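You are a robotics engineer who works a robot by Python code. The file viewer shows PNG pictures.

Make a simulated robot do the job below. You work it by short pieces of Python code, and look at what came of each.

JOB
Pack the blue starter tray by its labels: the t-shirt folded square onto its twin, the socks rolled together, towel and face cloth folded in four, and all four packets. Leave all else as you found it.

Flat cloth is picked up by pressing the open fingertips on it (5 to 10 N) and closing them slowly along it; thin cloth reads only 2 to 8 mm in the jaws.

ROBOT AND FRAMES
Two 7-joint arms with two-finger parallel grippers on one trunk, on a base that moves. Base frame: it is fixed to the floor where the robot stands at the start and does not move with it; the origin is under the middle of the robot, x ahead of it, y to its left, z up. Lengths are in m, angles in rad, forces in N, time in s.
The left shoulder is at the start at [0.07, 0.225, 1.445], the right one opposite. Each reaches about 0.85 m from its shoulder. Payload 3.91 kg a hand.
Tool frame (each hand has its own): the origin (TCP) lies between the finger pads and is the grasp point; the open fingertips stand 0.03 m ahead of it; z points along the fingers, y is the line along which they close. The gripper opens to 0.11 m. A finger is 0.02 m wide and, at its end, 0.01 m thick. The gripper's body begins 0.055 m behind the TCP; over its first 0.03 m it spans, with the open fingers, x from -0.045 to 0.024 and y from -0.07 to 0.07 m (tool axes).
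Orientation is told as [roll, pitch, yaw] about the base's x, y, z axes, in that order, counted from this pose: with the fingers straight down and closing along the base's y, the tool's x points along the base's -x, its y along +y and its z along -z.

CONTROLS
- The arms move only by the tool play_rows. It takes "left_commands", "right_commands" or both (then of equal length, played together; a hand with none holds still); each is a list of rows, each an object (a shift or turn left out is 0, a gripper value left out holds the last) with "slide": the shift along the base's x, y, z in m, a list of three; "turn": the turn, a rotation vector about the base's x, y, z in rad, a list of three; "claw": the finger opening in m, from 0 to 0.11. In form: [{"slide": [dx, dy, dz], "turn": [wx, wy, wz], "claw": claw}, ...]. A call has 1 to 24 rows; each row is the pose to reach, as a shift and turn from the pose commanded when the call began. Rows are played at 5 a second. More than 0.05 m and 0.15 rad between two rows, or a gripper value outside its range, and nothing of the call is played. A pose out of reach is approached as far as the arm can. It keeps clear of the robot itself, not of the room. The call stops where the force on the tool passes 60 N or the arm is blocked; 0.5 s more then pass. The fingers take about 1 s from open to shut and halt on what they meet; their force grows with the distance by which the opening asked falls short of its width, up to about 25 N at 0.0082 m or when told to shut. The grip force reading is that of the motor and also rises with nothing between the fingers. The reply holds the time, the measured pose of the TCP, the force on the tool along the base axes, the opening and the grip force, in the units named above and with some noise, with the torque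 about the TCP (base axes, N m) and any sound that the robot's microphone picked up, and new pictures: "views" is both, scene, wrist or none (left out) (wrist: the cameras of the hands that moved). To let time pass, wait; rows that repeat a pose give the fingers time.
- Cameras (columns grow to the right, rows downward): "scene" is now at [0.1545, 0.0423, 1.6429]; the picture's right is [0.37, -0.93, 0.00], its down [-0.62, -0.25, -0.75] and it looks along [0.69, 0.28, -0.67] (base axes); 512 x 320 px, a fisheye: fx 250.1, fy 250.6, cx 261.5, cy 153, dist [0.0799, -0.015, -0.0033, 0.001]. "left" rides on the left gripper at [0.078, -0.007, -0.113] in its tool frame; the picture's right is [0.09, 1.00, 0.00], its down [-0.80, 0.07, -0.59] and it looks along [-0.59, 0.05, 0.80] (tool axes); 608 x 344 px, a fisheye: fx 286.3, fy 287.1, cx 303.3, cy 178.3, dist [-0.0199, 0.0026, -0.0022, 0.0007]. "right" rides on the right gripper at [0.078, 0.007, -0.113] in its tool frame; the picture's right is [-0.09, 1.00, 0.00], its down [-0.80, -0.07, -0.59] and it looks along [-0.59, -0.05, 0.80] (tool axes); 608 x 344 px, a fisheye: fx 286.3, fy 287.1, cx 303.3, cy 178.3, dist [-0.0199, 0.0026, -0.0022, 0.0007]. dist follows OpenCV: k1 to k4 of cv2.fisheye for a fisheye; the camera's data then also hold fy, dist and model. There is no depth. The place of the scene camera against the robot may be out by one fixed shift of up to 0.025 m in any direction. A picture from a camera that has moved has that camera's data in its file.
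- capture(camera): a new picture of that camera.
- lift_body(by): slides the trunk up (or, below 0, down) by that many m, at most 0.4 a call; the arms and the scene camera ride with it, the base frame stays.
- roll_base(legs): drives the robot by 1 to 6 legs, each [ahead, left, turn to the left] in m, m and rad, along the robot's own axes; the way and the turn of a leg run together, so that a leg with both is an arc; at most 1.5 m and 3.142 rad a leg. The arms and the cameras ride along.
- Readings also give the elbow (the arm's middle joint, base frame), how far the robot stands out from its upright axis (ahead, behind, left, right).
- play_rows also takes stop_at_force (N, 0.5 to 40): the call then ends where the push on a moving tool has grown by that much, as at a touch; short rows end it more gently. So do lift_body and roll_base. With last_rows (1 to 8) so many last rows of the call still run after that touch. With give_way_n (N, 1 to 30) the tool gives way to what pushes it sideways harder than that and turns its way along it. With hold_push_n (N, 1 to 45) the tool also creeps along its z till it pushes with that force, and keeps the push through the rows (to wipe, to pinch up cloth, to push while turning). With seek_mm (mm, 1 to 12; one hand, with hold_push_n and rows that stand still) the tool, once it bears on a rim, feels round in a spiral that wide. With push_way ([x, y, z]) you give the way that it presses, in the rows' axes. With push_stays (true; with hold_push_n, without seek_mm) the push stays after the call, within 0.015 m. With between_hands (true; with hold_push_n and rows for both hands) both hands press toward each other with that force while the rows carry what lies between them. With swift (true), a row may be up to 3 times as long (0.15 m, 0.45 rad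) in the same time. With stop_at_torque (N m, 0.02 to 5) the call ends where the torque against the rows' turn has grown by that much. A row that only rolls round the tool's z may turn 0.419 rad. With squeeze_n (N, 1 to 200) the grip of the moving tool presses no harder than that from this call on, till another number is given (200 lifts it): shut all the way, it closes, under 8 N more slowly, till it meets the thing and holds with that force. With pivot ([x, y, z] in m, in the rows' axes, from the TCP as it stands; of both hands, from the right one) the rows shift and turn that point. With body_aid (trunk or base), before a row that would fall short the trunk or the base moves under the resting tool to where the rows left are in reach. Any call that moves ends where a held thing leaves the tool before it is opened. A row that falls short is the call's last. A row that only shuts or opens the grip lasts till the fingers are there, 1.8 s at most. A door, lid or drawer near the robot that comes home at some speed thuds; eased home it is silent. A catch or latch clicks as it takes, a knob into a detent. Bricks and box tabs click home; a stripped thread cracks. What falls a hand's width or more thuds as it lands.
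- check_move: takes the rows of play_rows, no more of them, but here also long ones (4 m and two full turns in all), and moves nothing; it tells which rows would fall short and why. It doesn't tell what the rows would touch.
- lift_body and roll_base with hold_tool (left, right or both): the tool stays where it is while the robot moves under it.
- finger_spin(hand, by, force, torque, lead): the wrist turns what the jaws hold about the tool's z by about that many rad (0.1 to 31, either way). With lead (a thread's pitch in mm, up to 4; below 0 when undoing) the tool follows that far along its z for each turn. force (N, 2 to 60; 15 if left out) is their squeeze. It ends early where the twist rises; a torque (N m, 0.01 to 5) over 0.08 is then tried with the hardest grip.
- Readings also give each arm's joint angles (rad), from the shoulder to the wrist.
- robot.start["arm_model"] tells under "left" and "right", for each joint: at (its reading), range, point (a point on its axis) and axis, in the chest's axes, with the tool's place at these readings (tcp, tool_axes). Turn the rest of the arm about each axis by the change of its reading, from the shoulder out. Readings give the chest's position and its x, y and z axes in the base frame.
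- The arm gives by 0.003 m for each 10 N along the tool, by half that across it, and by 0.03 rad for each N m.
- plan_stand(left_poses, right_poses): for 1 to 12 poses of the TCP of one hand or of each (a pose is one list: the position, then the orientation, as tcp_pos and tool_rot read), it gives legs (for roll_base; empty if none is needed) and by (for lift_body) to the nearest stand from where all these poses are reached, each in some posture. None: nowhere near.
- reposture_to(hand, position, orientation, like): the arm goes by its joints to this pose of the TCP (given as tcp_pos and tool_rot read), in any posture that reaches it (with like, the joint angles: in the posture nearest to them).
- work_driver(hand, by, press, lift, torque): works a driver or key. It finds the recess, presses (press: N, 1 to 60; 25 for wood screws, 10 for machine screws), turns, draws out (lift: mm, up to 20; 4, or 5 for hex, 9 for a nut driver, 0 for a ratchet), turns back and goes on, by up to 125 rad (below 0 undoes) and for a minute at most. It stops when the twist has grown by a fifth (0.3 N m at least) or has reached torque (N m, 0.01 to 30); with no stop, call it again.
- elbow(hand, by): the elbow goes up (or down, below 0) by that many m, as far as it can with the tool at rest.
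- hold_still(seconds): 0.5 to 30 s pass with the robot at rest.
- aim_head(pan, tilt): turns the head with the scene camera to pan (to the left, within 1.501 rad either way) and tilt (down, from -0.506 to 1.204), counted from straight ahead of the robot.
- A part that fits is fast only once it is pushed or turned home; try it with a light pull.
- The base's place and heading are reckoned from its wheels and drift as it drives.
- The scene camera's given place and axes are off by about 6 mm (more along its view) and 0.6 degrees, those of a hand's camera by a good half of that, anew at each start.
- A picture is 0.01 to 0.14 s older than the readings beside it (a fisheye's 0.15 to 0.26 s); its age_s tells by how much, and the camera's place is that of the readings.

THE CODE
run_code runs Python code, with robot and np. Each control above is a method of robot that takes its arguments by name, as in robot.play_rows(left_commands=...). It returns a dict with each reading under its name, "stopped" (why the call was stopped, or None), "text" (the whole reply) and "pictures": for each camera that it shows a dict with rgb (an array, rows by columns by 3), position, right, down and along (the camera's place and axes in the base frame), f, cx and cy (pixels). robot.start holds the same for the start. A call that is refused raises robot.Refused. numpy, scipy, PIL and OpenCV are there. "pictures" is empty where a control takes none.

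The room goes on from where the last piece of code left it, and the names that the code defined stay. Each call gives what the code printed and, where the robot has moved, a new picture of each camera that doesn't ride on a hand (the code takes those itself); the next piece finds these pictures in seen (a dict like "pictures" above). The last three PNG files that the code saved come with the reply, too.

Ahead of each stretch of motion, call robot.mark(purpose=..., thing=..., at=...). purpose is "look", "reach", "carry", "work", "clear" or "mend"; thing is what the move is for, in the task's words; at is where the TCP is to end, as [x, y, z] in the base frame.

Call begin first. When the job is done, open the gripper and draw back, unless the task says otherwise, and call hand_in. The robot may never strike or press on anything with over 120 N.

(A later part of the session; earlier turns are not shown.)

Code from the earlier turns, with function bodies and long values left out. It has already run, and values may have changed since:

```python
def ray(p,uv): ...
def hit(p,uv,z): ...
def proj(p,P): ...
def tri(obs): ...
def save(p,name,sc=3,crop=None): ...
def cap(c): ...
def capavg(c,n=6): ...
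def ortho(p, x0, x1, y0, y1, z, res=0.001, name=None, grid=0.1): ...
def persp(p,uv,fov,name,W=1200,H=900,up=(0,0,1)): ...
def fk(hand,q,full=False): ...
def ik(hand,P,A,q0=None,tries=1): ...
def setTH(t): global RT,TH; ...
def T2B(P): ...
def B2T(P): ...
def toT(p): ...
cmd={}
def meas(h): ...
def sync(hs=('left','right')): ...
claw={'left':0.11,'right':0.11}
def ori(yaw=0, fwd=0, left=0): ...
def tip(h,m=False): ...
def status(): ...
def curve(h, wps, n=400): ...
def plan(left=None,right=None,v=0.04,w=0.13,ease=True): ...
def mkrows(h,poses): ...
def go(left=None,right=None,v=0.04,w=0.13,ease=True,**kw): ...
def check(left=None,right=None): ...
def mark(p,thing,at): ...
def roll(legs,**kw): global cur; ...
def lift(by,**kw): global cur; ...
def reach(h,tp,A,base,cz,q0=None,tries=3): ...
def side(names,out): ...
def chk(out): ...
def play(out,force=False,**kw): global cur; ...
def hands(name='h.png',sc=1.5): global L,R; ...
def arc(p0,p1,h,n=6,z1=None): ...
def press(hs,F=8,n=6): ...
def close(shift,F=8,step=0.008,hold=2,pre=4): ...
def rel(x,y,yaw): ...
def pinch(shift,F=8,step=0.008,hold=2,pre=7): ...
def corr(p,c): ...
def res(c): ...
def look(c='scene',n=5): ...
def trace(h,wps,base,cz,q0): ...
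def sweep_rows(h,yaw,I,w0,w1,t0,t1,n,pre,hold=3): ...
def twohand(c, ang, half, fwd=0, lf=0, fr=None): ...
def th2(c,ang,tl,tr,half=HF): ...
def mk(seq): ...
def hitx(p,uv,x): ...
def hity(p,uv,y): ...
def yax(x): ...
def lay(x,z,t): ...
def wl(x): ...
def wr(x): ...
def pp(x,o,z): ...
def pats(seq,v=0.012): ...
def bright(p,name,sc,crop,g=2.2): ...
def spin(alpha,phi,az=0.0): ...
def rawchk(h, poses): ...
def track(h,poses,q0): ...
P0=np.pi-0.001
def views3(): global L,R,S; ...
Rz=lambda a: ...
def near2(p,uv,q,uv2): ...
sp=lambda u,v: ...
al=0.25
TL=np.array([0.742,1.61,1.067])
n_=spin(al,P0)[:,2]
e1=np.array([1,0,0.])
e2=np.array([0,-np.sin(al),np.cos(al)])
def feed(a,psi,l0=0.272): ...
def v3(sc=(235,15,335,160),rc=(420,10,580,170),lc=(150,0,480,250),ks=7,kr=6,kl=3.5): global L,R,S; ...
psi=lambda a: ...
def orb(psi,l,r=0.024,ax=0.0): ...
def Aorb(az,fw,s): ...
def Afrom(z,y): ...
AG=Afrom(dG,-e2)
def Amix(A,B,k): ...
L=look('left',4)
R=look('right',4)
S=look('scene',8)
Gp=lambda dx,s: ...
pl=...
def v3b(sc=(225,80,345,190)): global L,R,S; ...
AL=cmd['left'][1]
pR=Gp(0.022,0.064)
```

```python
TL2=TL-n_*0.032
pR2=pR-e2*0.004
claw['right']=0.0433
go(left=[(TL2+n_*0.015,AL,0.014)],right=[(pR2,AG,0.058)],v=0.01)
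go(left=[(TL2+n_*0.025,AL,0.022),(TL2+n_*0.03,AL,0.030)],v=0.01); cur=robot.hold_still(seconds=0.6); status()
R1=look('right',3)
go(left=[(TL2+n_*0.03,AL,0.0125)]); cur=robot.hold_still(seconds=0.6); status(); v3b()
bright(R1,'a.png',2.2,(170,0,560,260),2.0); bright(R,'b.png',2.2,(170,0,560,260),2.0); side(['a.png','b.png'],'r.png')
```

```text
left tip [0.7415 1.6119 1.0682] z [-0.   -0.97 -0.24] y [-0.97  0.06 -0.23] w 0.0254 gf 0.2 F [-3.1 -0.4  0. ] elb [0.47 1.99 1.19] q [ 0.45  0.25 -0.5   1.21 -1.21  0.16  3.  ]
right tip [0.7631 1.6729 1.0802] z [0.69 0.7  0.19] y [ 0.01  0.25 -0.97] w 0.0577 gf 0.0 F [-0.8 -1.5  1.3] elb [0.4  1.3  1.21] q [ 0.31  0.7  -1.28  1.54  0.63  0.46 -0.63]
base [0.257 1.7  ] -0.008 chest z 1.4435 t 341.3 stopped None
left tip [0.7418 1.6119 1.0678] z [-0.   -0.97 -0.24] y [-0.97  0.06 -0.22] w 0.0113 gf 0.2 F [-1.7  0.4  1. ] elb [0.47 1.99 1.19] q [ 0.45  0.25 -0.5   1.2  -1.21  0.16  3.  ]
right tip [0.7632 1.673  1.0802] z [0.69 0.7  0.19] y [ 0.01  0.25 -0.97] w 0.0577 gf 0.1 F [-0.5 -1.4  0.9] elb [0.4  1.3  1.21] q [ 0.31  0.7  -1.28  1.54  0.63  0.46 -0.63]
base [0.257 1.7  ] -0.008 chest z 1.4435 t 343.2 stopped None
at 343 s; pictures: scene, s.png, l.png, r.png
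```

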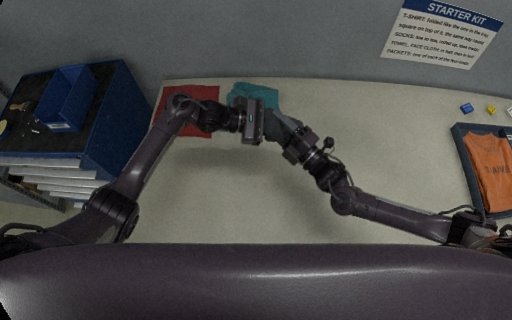

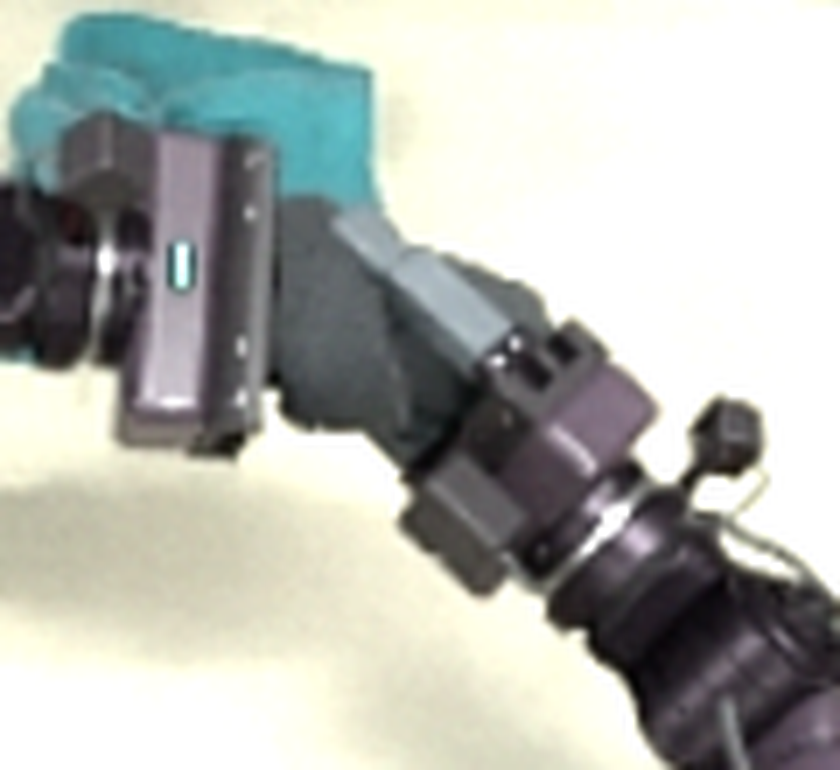

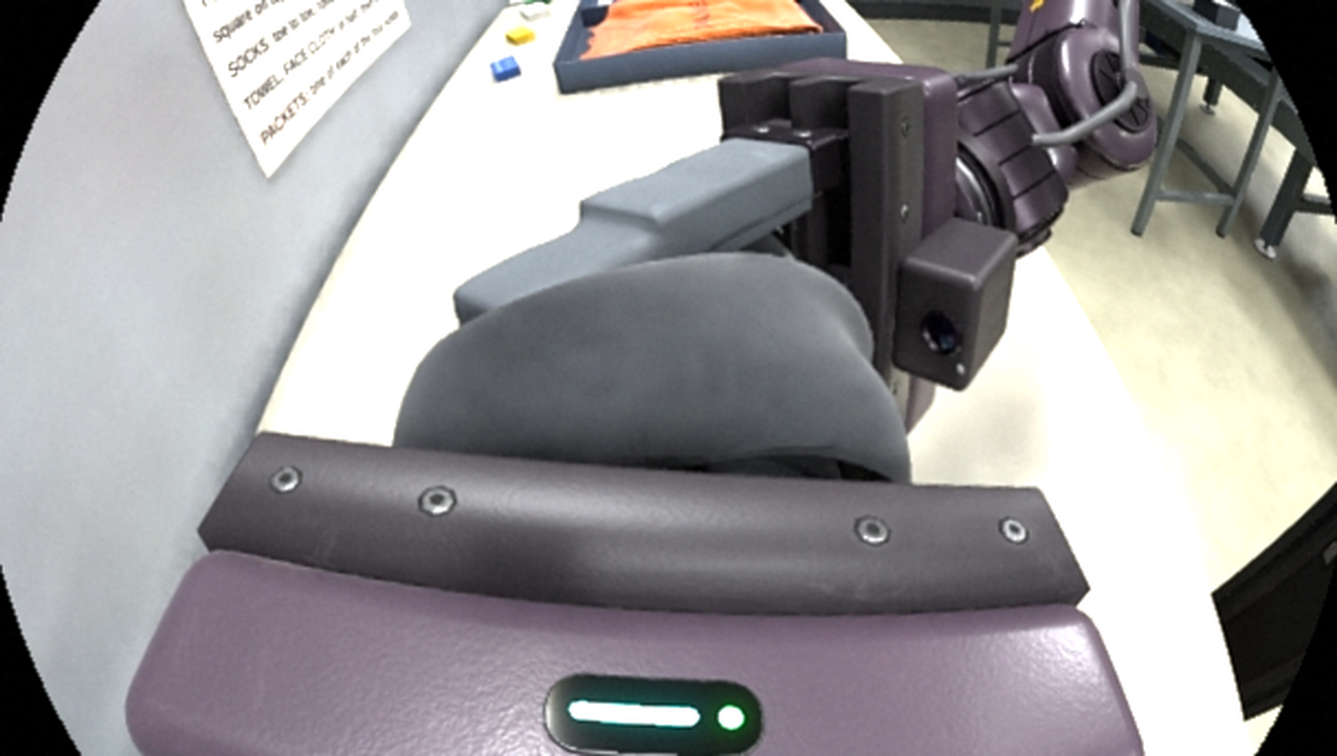

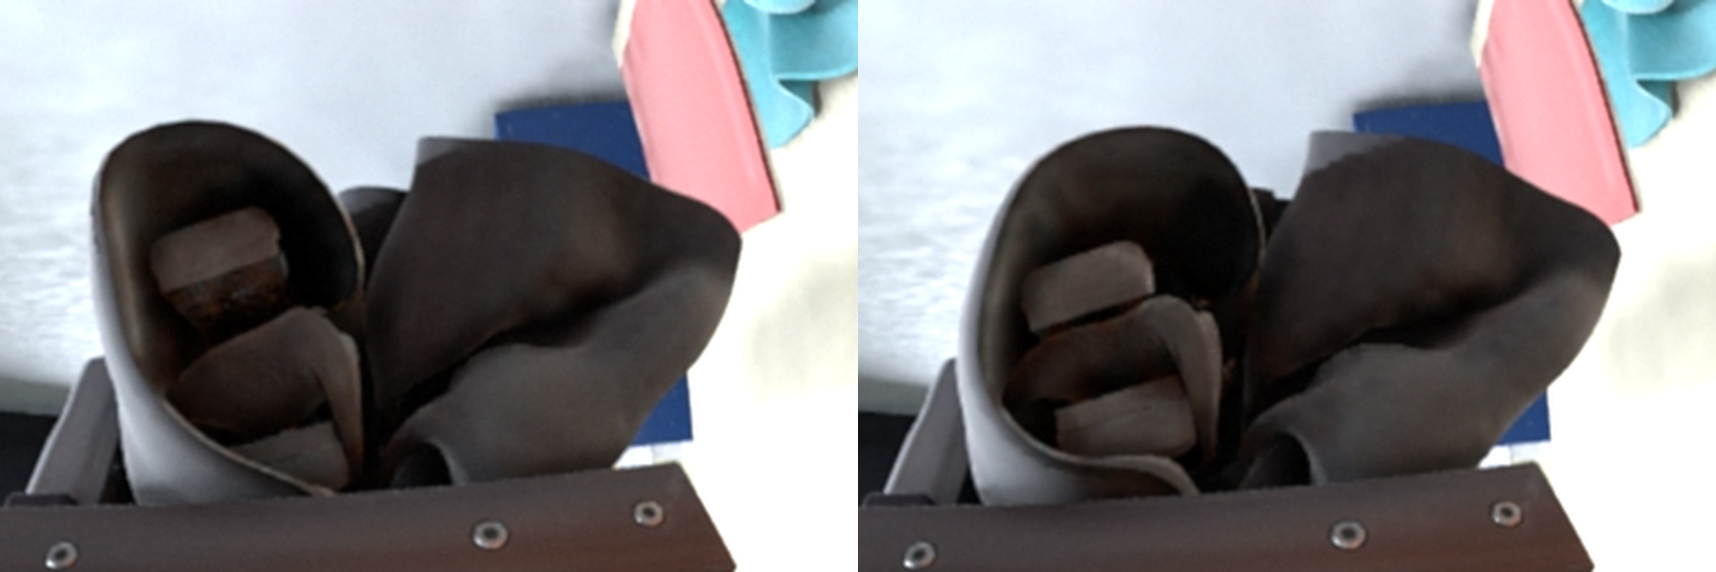

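```python
TL3=TL2+n_*0.03
go(right=[(pR+e2*0.004,AG,0.078)]); robot.hold_still(seconds=0.5)
go(right=[(pR,AG,0.06),(pR2,AG,0.045)]); cur=robot.hold_still(seconds=0.6); status()
S0=look('scene',6); L0=look('left',3)
go(left=[(TL3-n_*0.02,AL,None)],v=0.006); cur=robot.hold_still(seconds=0.5); status(); v3b()
bright(S0,'a.png',7,(225,80,345,190),2.4); bright(S,'b.png',7,(225,80,345,190),2.4); side(['a.png','b.png'],'s.png')
bright(L0,'a.png',2.2,(130,0,500,240),2.0); bright(L,'b.png',2.2,(130,0,500,240),2.0); side(['a.png','b.png'],'l.png'); bright(R,'r.png',2.2,(0,0,608,344),1.7)
```

```text
left tip [0.7419 1.6119 1.0678] z [-0.   -0.97 -0.24] y [-0.97  0.06 -0.22] w 0.0113 gf 0.1 F [-1.5  0.5  0.8] elb [0.47 1.99 1.19] q [ 0.45  0.25 -0.5   1.2  -1.21  0.16  3.  ]
right tip [0.7638 1.6726 1.0805] z [0.69 0.7  0.18] y [ 0.    0.25 -0.97] w 0.055 gf 0.0 F [-0.7 -0.6  1.3] elb [0.4  1.3  1.22] q [ 0.31  0.7  -1.28  1.54  0.62  0.46 -0.63]
base [0.257 1.7  ] -0.008 chest z 1.4435 t 346.6 stopped None
STOPPED stopped in row 5 (right hand): the held thing left the tool; the commanded pose is now the measured one
left tip [0.7415 1.6307 1.0728] z [-0.01 -0.97 -0.24] y [-0.97  0.06 -0.22] w 0.0113 gf 0.1 F [-1.6  1.3 -2.4] elb [0.47 2.   1.19] q [ 0.44  0.28 -0.47  1.23 -1.24  0.18  3.01]
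right tip [0.7635 1.6733 1.0809] z [0.69 0.7  0.19] y [ 0.01  0.25 -0.97] w 0.0456 gf 1.9 F [-0.9  0.4  3.9] elb [0.4  1.3  1.21] q [ 0.31  0.69 -1.28  1.54  0.62  0.46 -0.63]
base [0.257 1.7  ] -0.008 chest z 1.4435 t 349.4 stopped stopped in row 5 (right hand): the held thing left the tool; the commanded pose is now the measured one
EXTRA ["left joints allow a turn about the tool's z of: [6.283, 0.0]", 'stopped in row 5 (right hand): the held thing left the tool; the commanded pose is now the measured one']
Traceback (most recent call last):
  File "code109", line 5, in <module>
    go(left=[(TL3-n_*0.02,AL,None)],v=0.006); cur=robot.hold_still(seconds=0.5); status(); v3b()
    ~~^^^^^^^^^^^^^^^^^^^^^^^^^^^^^^^^^^^^^^
  File "code11", line 76, in go
    def go(left=None,right=None,v=0.04,w=0.13,ease=True,**kw): return play(plan(left,right,v,w,ease),**kw)
                                                                      ~~~~^^^^^^^^^^^^^^^^^^^^^^^^^^^^^^^^
  File "code15", line 30, in play
    if 'stop_at_force' not in kw: status(); raise RuntimeError('stopped')
                                            ^^^^^^^^^^^^^^^^^^^^^^^^^^^^^
RuntimeError: stopped
at 349 s; pictures: scene
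```

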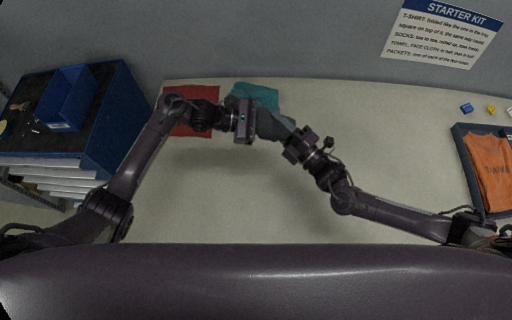

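```python
v3b()
bright(S0,'a.png',7,(225,80,345,190),2.4); bright(S,'b.png',7,(225,80,345,190),2.4); side(['a.png','b.png'],'s.png')
bright(L0,'a.png',2.2,(130,0,500,240),2.0); bright(L,'b.png',2.2,(130,0,500,240),2.0); side(['a.png','b.png'],'l.png'); bright(R,'r.png',2.2,(0,0,608,344),1.7); print(claw)
```

```text
{'left': 0.0125, 'right': 0.045}
at 351 s; pictures: s.png, l.png, r.png
```

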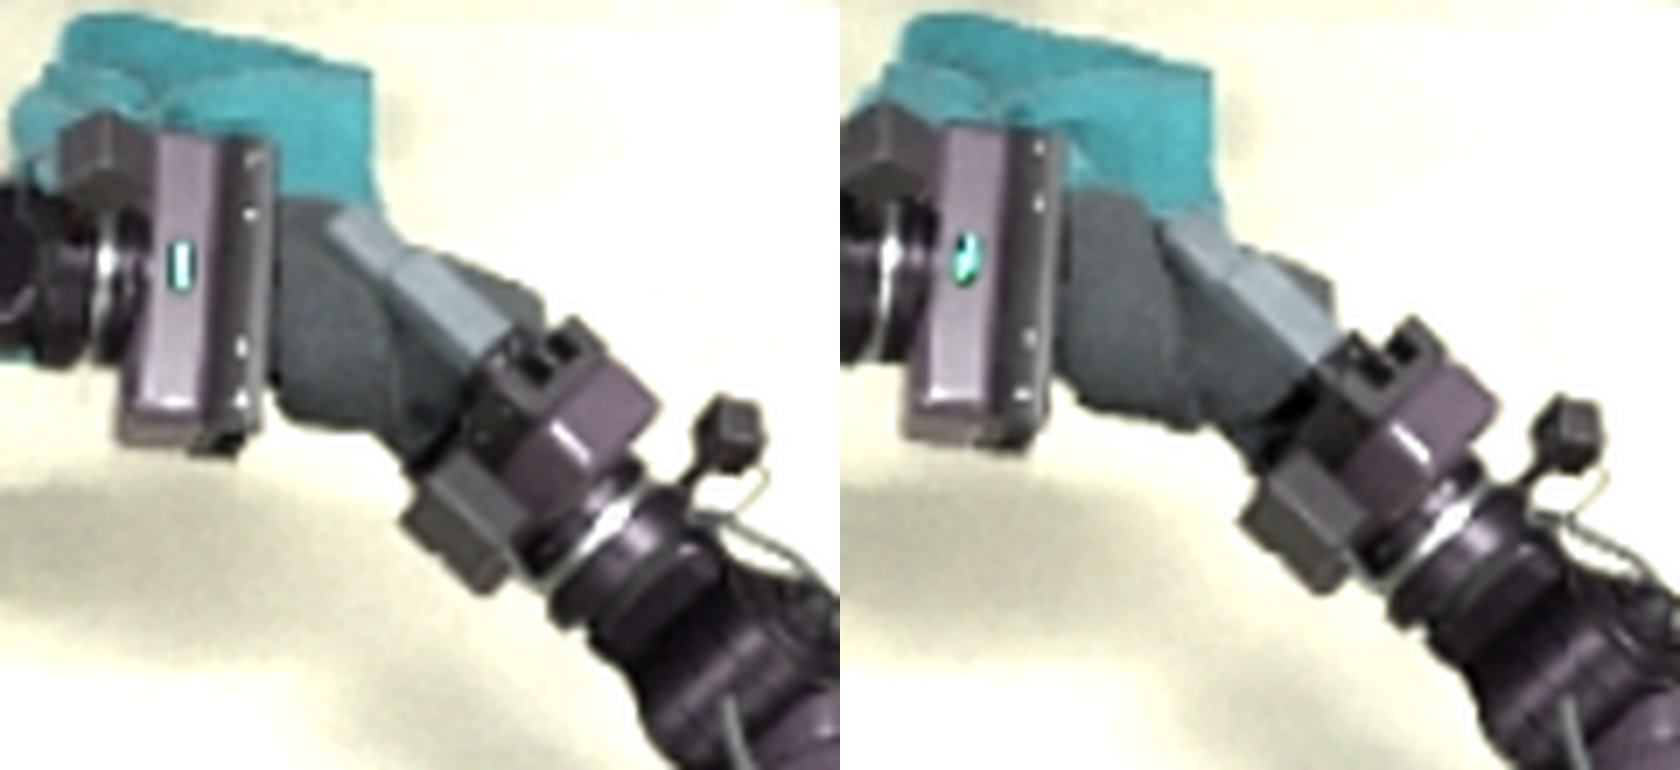

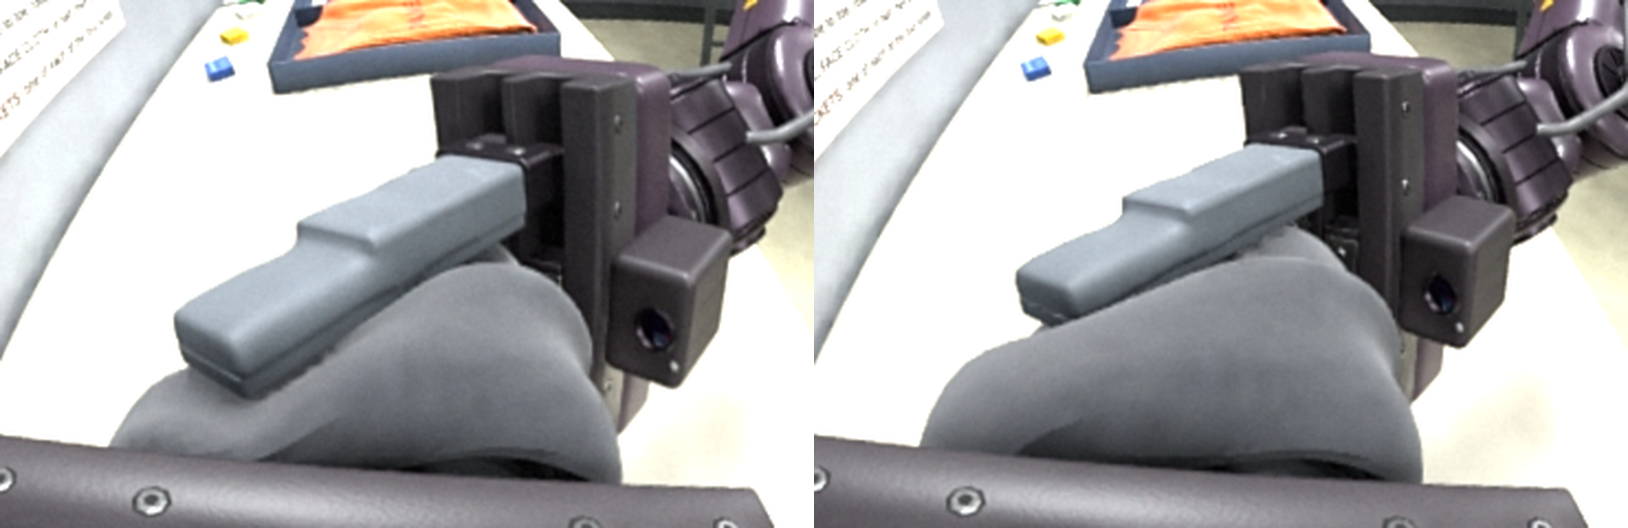

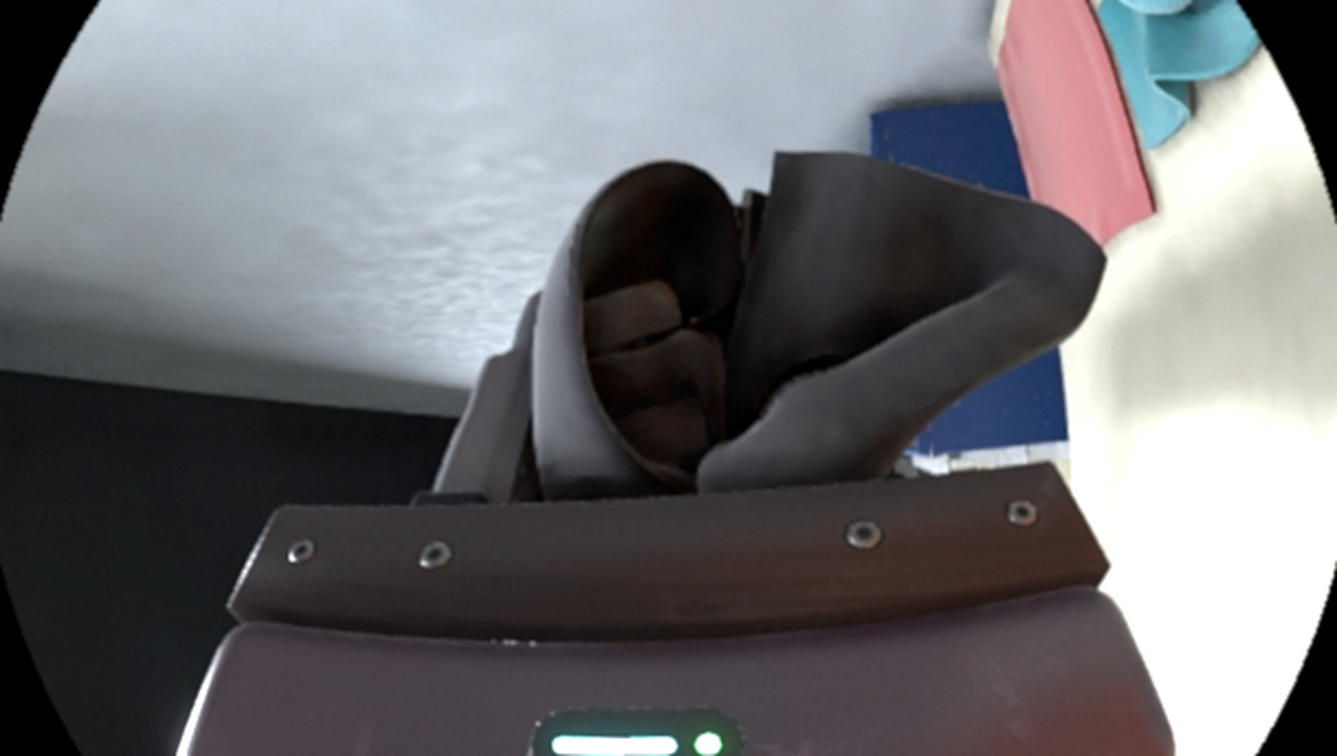

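```python
TLc=tip('left').copy(); AP=Afrom(e1,-e2)
pc=TLc+e1*0.042+n_*0.0135
mark('reach','socks: end of the roll',pc)
pl=plan(right=[(tip('right')+e2*0.001,AG,0.062),(TLc+e1*0.036-n_*0.012,Amix(AG,AP,0.5),0.064),(pc,AP,0.062)],v=0.02,w=0.12)
print(chk(pl)); play(pl,squeeze_n=15); cur=robot.hold_still(seconds=0.5); status(); v3b()
```

```text
every row is in reach
left tip [0.7414 1.6314 1.073 ] z [-0.   -0.97 -0.24] y [-0.97  0.06 -0.22] w 0.0113 gf 0.0 F [ 0.3  1.4 -0.2] elb [0.47 2.   1.19] q [ 0.44  0.28 -0.47  1.23 -1.24  0.18  3.01]
right tip [0.7826 1.6183 1.0714] z [1.   0.   0.01] y [ 0.01  0.24 -0.97] w 0.0624 gf 0.2 F [ 0.  -1.3  0.8] elb [0.35 1.38 1.16] q [ 0.07  0.37 -1.12  1.6   1.09 -0.06 -0.98]
base [0.257 1.7  ] -0.008 chest z 1.4435 t 354.1 stopped None
at 354 s; pictures: scene, s.png, r.png, l.png
```

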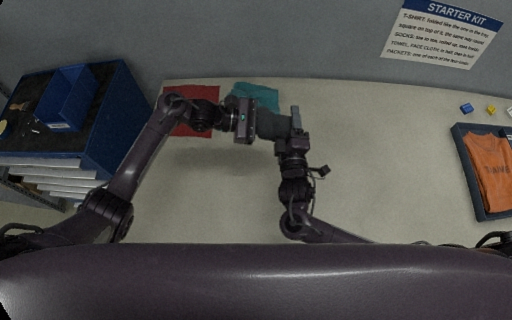

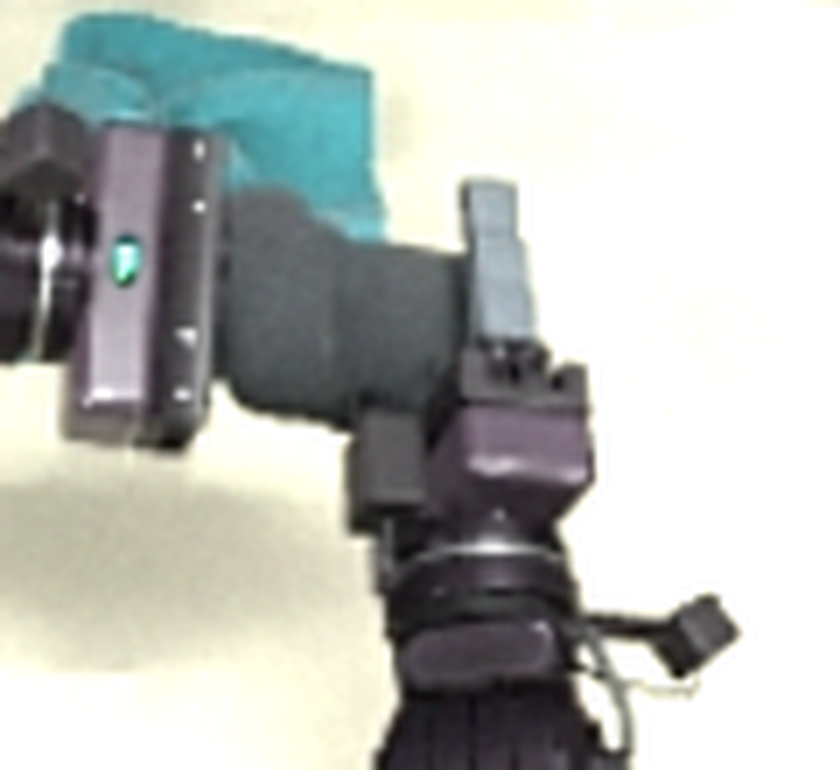

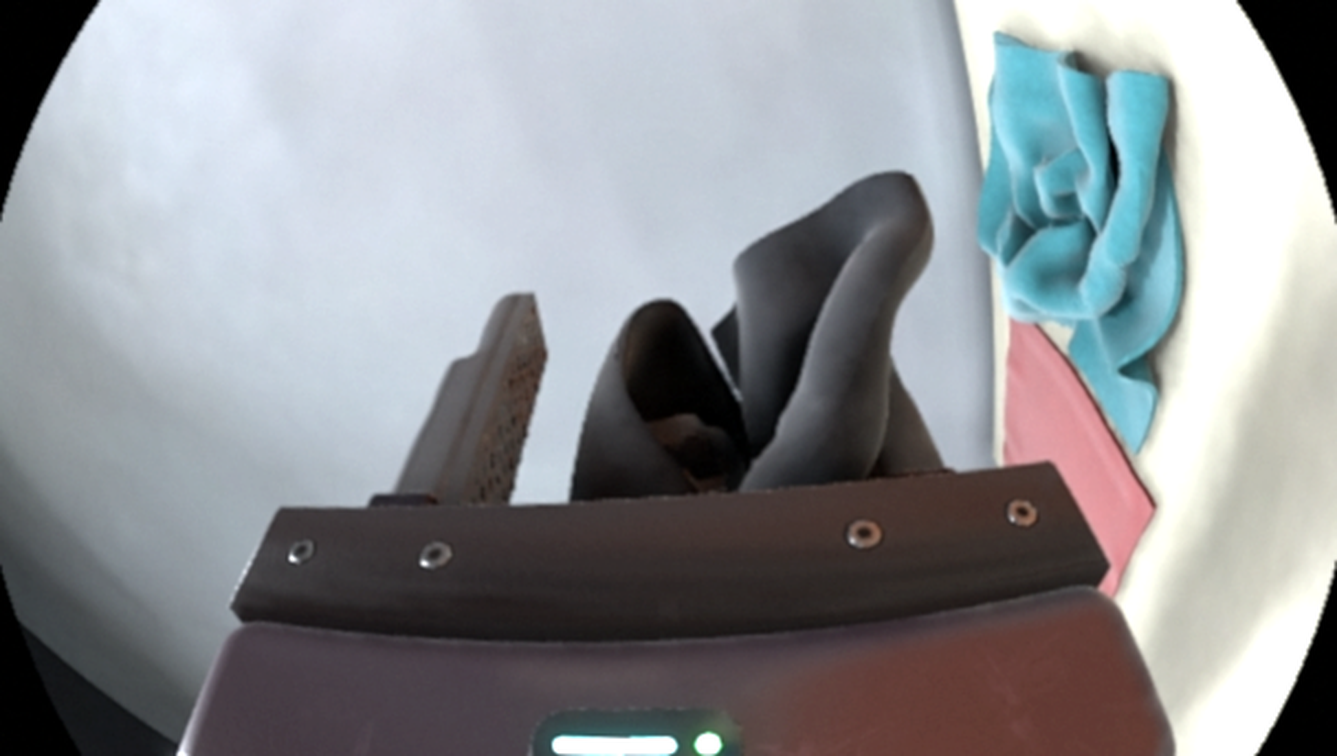

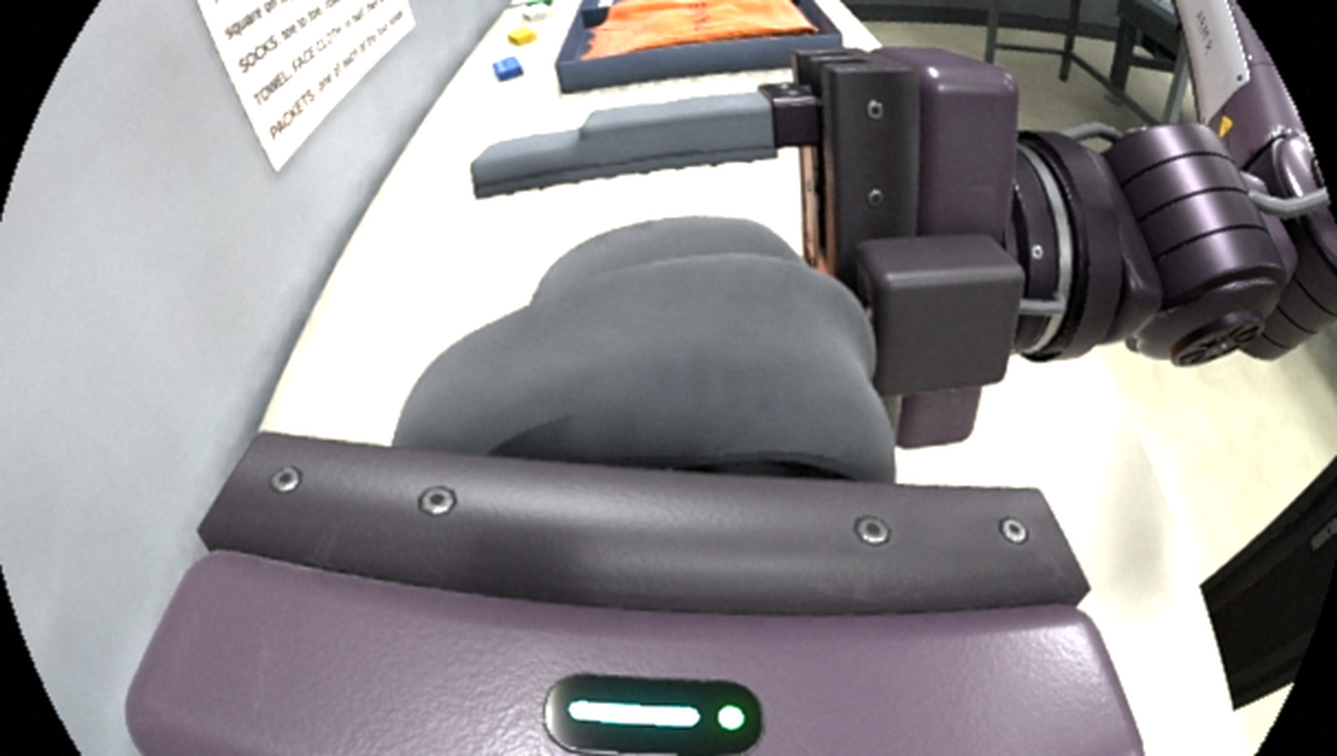

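```python
mark('work','socks: take the roll off the left fingers',TLc-n_*0.045)
go(right=[(pc,AP,0.0)],left=[(TLc,AL,0.017)]); cur=robot.hold_still(seconds=1.0); status()
S0=look('scene',6); L0=look('left',3)
try: go(left=[(TLc-n_*0.02,AL,None)],v=0.006)
except RuntimeError as e: print(e)
cur=robot.hold_still(seconds=0.5); status(); v3b()
def cmp2():
    bright(S0,'a.png',7,(205,80,325,190),2.4); bright(S,'b.png',7,(205,80,325,190),2.4); side(['a.png','b.png'],'s.png')
    bright(L0,'a.png',2.2,(130,0,500,240),2.0); bright(L,'b.png',2.2,(130,0,500,240),2.0); side(['a.png','b.png'],'l.png'); bright(R,'r.png',2.2,(0,0,608,344),1.7)
cmp2()
```

```text
left tip [0.7418 1.6307 1.0781] z [-0.   -0.97 -0.23] y [-0.97  0.06 -0.23] w 0.0148 gf 0.0 F [-3.   3.5 11.2] elb [0.47 2.   1.19] q [ 0.44  0.28 -0.47  1.24 -1.24  0.18  3.02]
right tip [0.783  1.6181 1.0699] z [1.   0.   0.02] y [ 0.02  0.24 -0.97] w 0.014 gf 12.2 F [ 0.4 -3.1 -5.8] elb [0.35 1.38 1.16] q [ 0.07  0.37 -1.12  1.59  1.09 -0.05 -0.98]
base [0.257 1.7  ] -0.008 chest z 1.4435 t 357.2 stopped None
left tip [0.7409 1.6478 1.0792] z [-0.   -0.97 -0.24] y [-0.97  0.06 -0.23] w 0.0152 gf 0.0 F [-0.8 -4.5  3.9] elb [0.46 2.01 1.19] q [ 0.43  0.32 -0.45  1.26 -1.26  0.19  3.02]
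right tip [0.783  1.6203 1.0726] z [1.   0.01 0.02] y [ 0.02  0.24 -0.97] w 0.0082 gf 13.9 F [-2.4  3.1  0.6] elb [0.35 1.38 1.16] q [ 0.07  0.37 -1.12  1.6   1.09 -0.06 -0.98]
base [0.257 1.7  ] -0.008 chest z 1.4435 t 359.1 stopped None
at 361 s; pictures: scene, s.png, l.png, r.png
```

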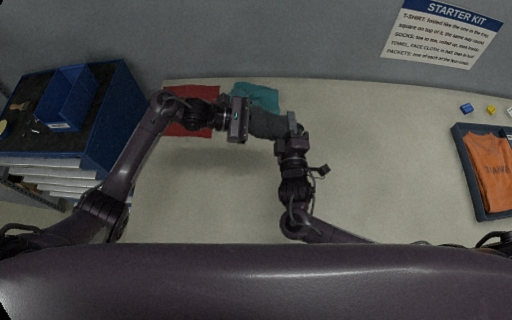

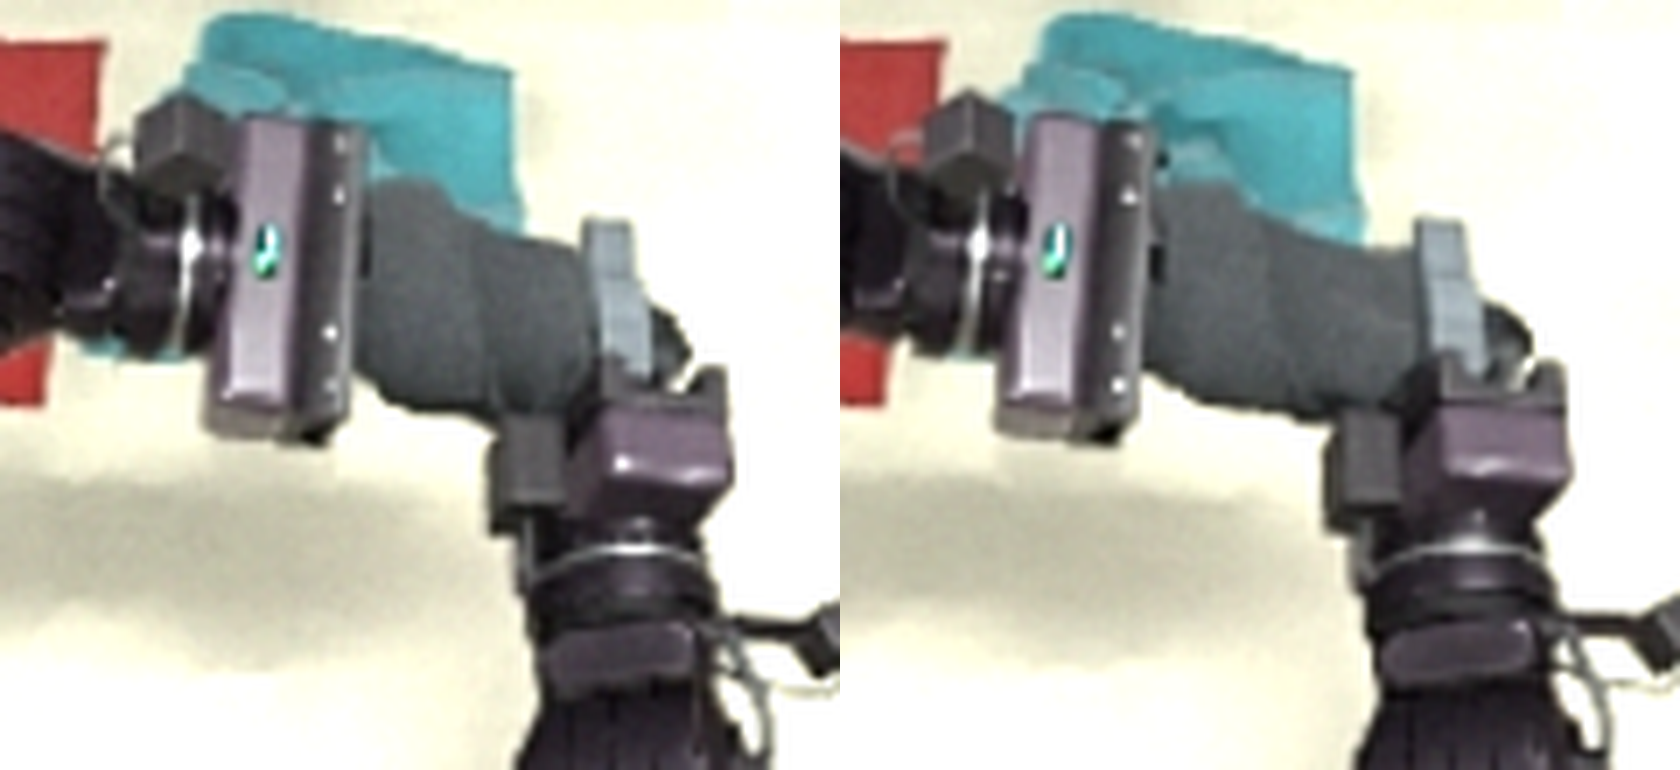

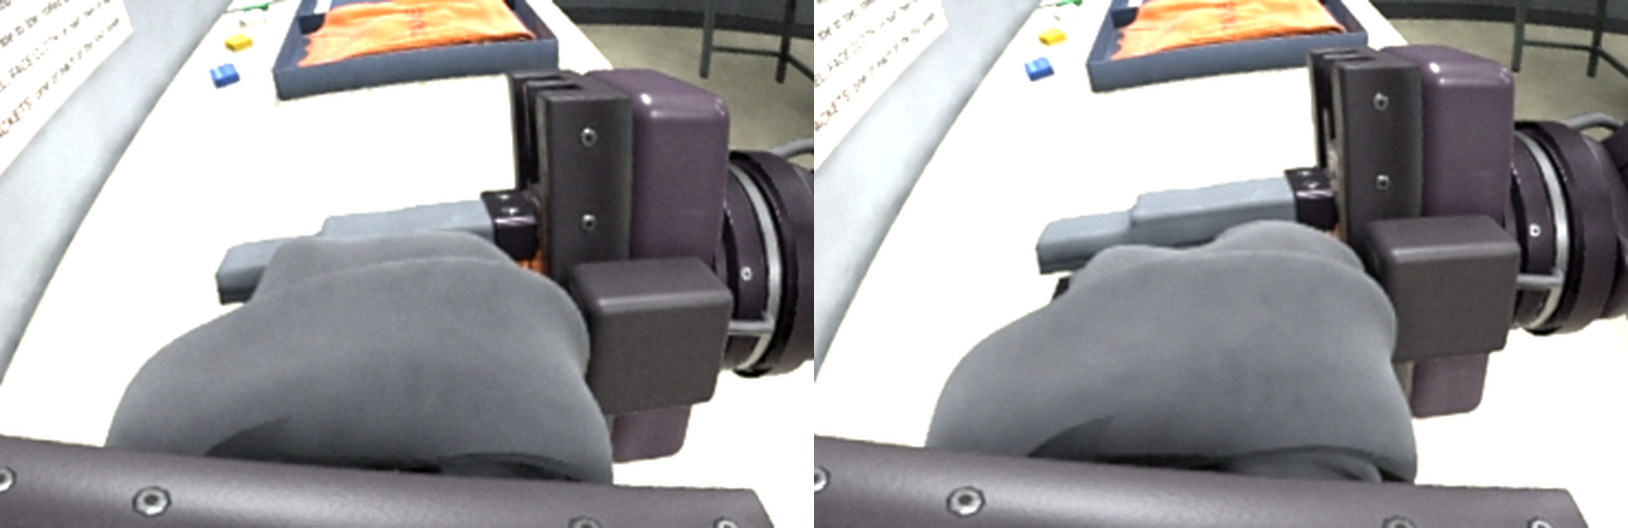

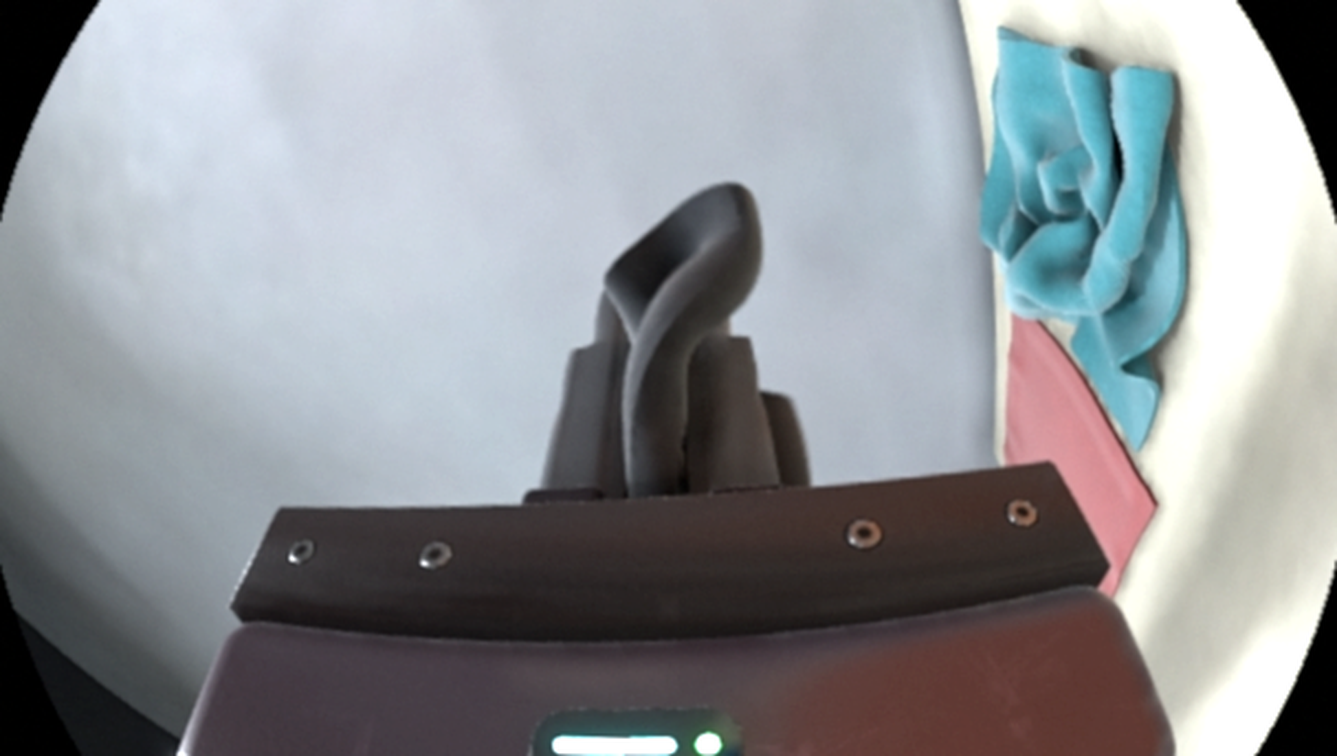

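```python
S0,L0=S,L
TLd=TLc-n_*0.02; ph=P0-6.05
try: go(left=[(TLd,spin(al,ph+0.25),0.012),(TLd,spin(al,ph+0.55),0.009)],w=0.1)
except RuntimeError as e: print(e)
cur=robot.hold_still(seconds=1.0); status(); v3b(); cmp2()
```

```text
left tip [0.7414 1.6494 1.0778] z [-0.   -0.97 -0.25] y [-0.71  0.18 -0.68] w 0.0086 gf 0.5 F [-1.8 -0.4 -0.1] elb [0.47 2.02 1.2 ] q [ 0.45  0.37 -0.54  1.29 -1.19  0.25  2.52]
right tip [0.7833 1.6188 1.0715] z [ 1.   -0.    0.01] y [ 0.01  0.24 -0.97] w 0.007 gf 13.6 F [-1.5 -0.2 -1.2] elb [0.36 1.38 1.16] q [ 0.08  0.38 -1.14  1.6   1.11 -0.08 -0.98]
base [0.257 1.7  ] -0.008 chest z 1.4436 t 366.2 stopped None
at 368 s; pictures: scene, s.png, l.png, r.png
```

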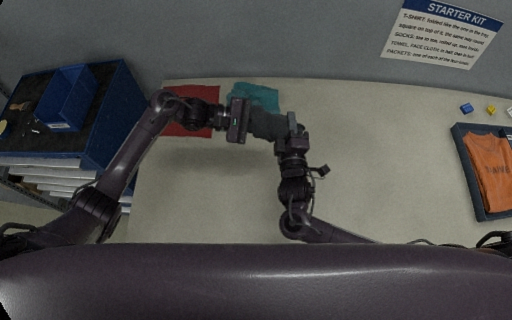

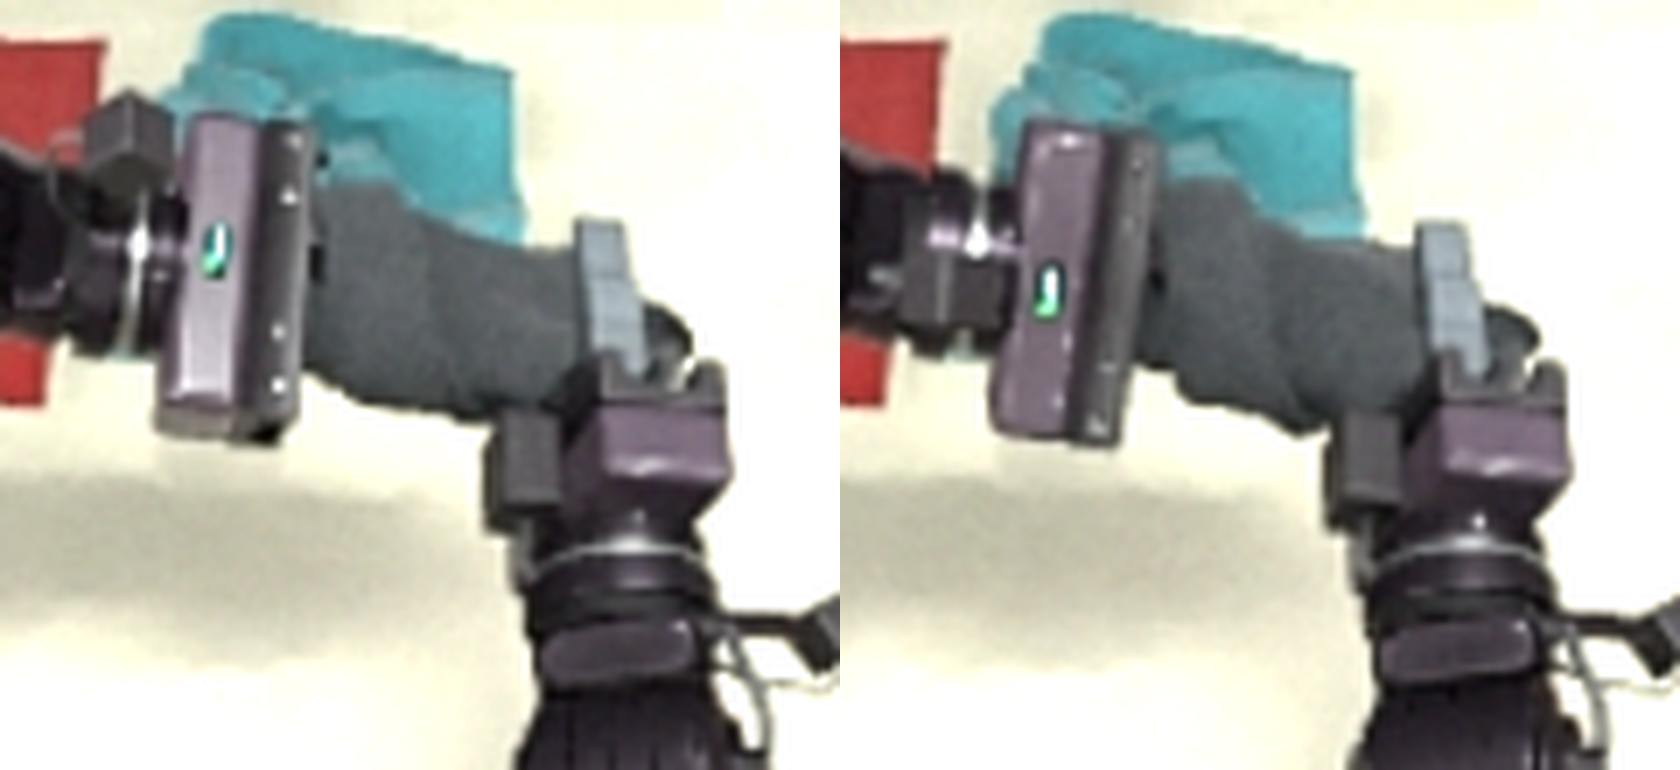

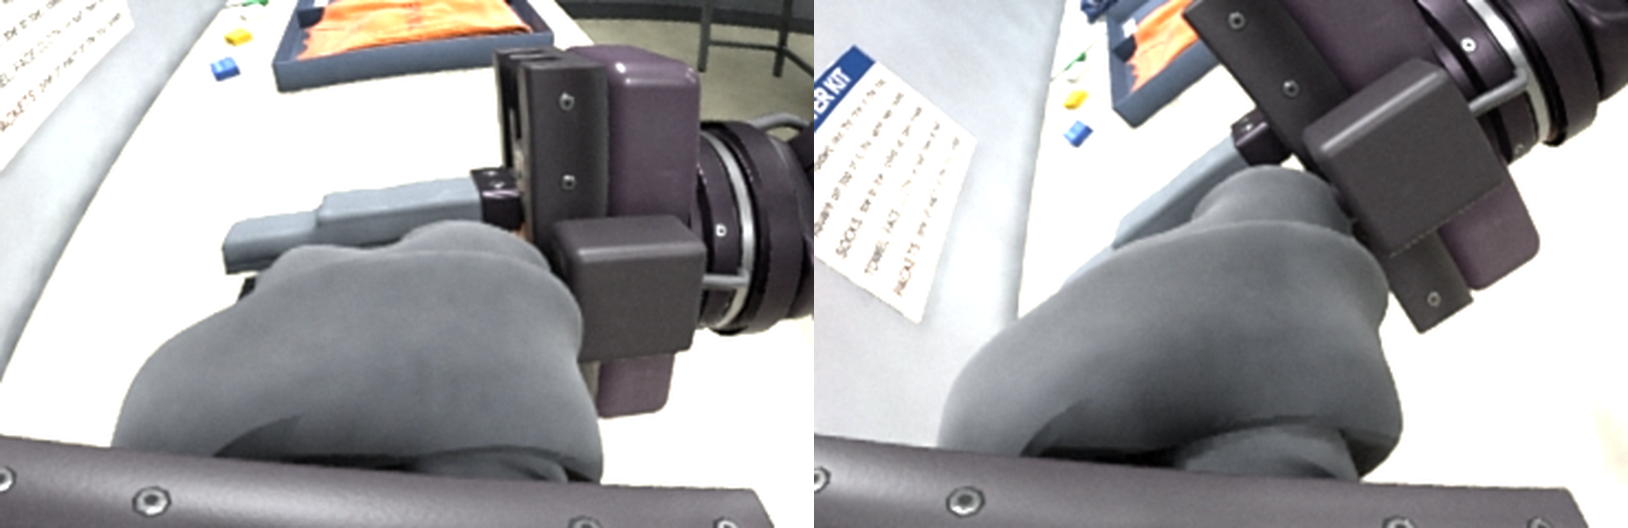

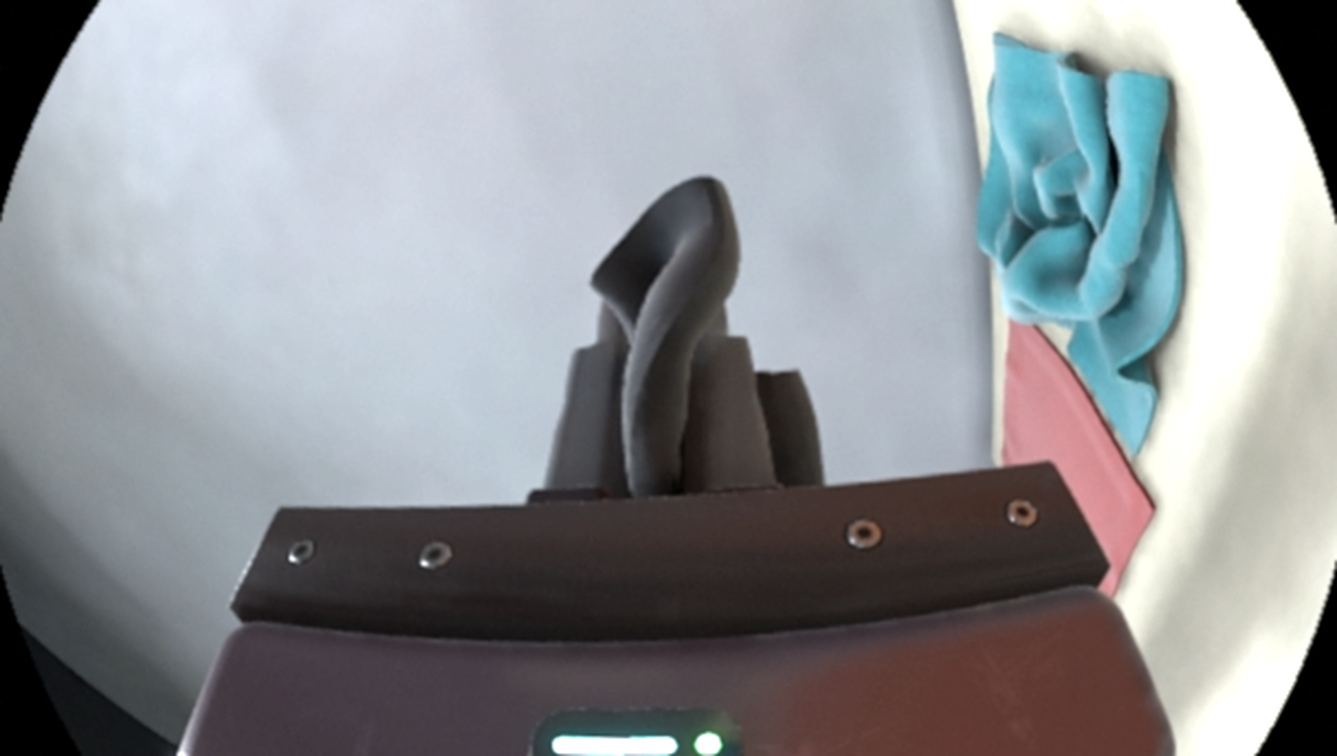

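```python
S0,L0=S,L
A2=spin(al,ph+0.55)
go(left=[(TLd,A2,0.022)]); cur=robot.hold_still(seconds=1.0); print(cur['left']['opening'] if 'left' in cur else '', end=' '); status()
TLe=TLd-n_*0.007
go(left=[(TLd,A2,0.013),(TLe,A2,0.009)],v=0.004); cur=robot.hold_still(seconds=1.0); status(); v3b(); cmp2()
```

```text
left tip [0.7413 1.6495 1.0773] z [-0.   -0.97 -0.25] y [-0.71  0.18 -0.69] w 0.0207 gf 0.1 F [-1.3 -2.5 -0.2] elb [0.47 2.02 1.2 ] q [ 0.45  0.37 -0.54  1.29 -1.19  0.26  2.52]
right tip [0.7832 1.6189 1.0715] z [ 1.   -0.    0.01] y [ 0.01  0.24 -0.97] w 0.007 gf 13.3 F [-1.6  0.4 -1.1] elb [0.36 1.38 1.16] q [ 0.08  0.38 -1.14  1.6   1.11 -0.08 -0.98]
base [0.257 1.7  ] -0.008 chest z 1.4436 t 371.0 stopped None
left tip [0.7408 1.6567 1.0789] z [-0.   -0.97 -0.24] y [-0.71  0.17 -0.68] w 0.009 gf 0.1 F [ 1.1  0.9 -1.1] elb [0.47 2.03 1.2 ] q [ 0.45  0.38 -0.53  1.29 -1.2   0.27  2.52]
right tip [0.7832 1.6183 1.0716] z [ 1.   -0.    0.01] y [ 0.01  0.24 -0.97] w 0.0066 gf 15.0 F [-1.8  0.8 -0.9] elb [0.36 1.38 1.16] q [ 0.08  0.38 -1.14  1.6   1.11 -0.08 -0.98]
base [0.257 1.7  ] -0.008 chest z 1.4436 t 374.4 stopped None
at 374 s; pictures: scene, s.png, l.png, r.png
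```

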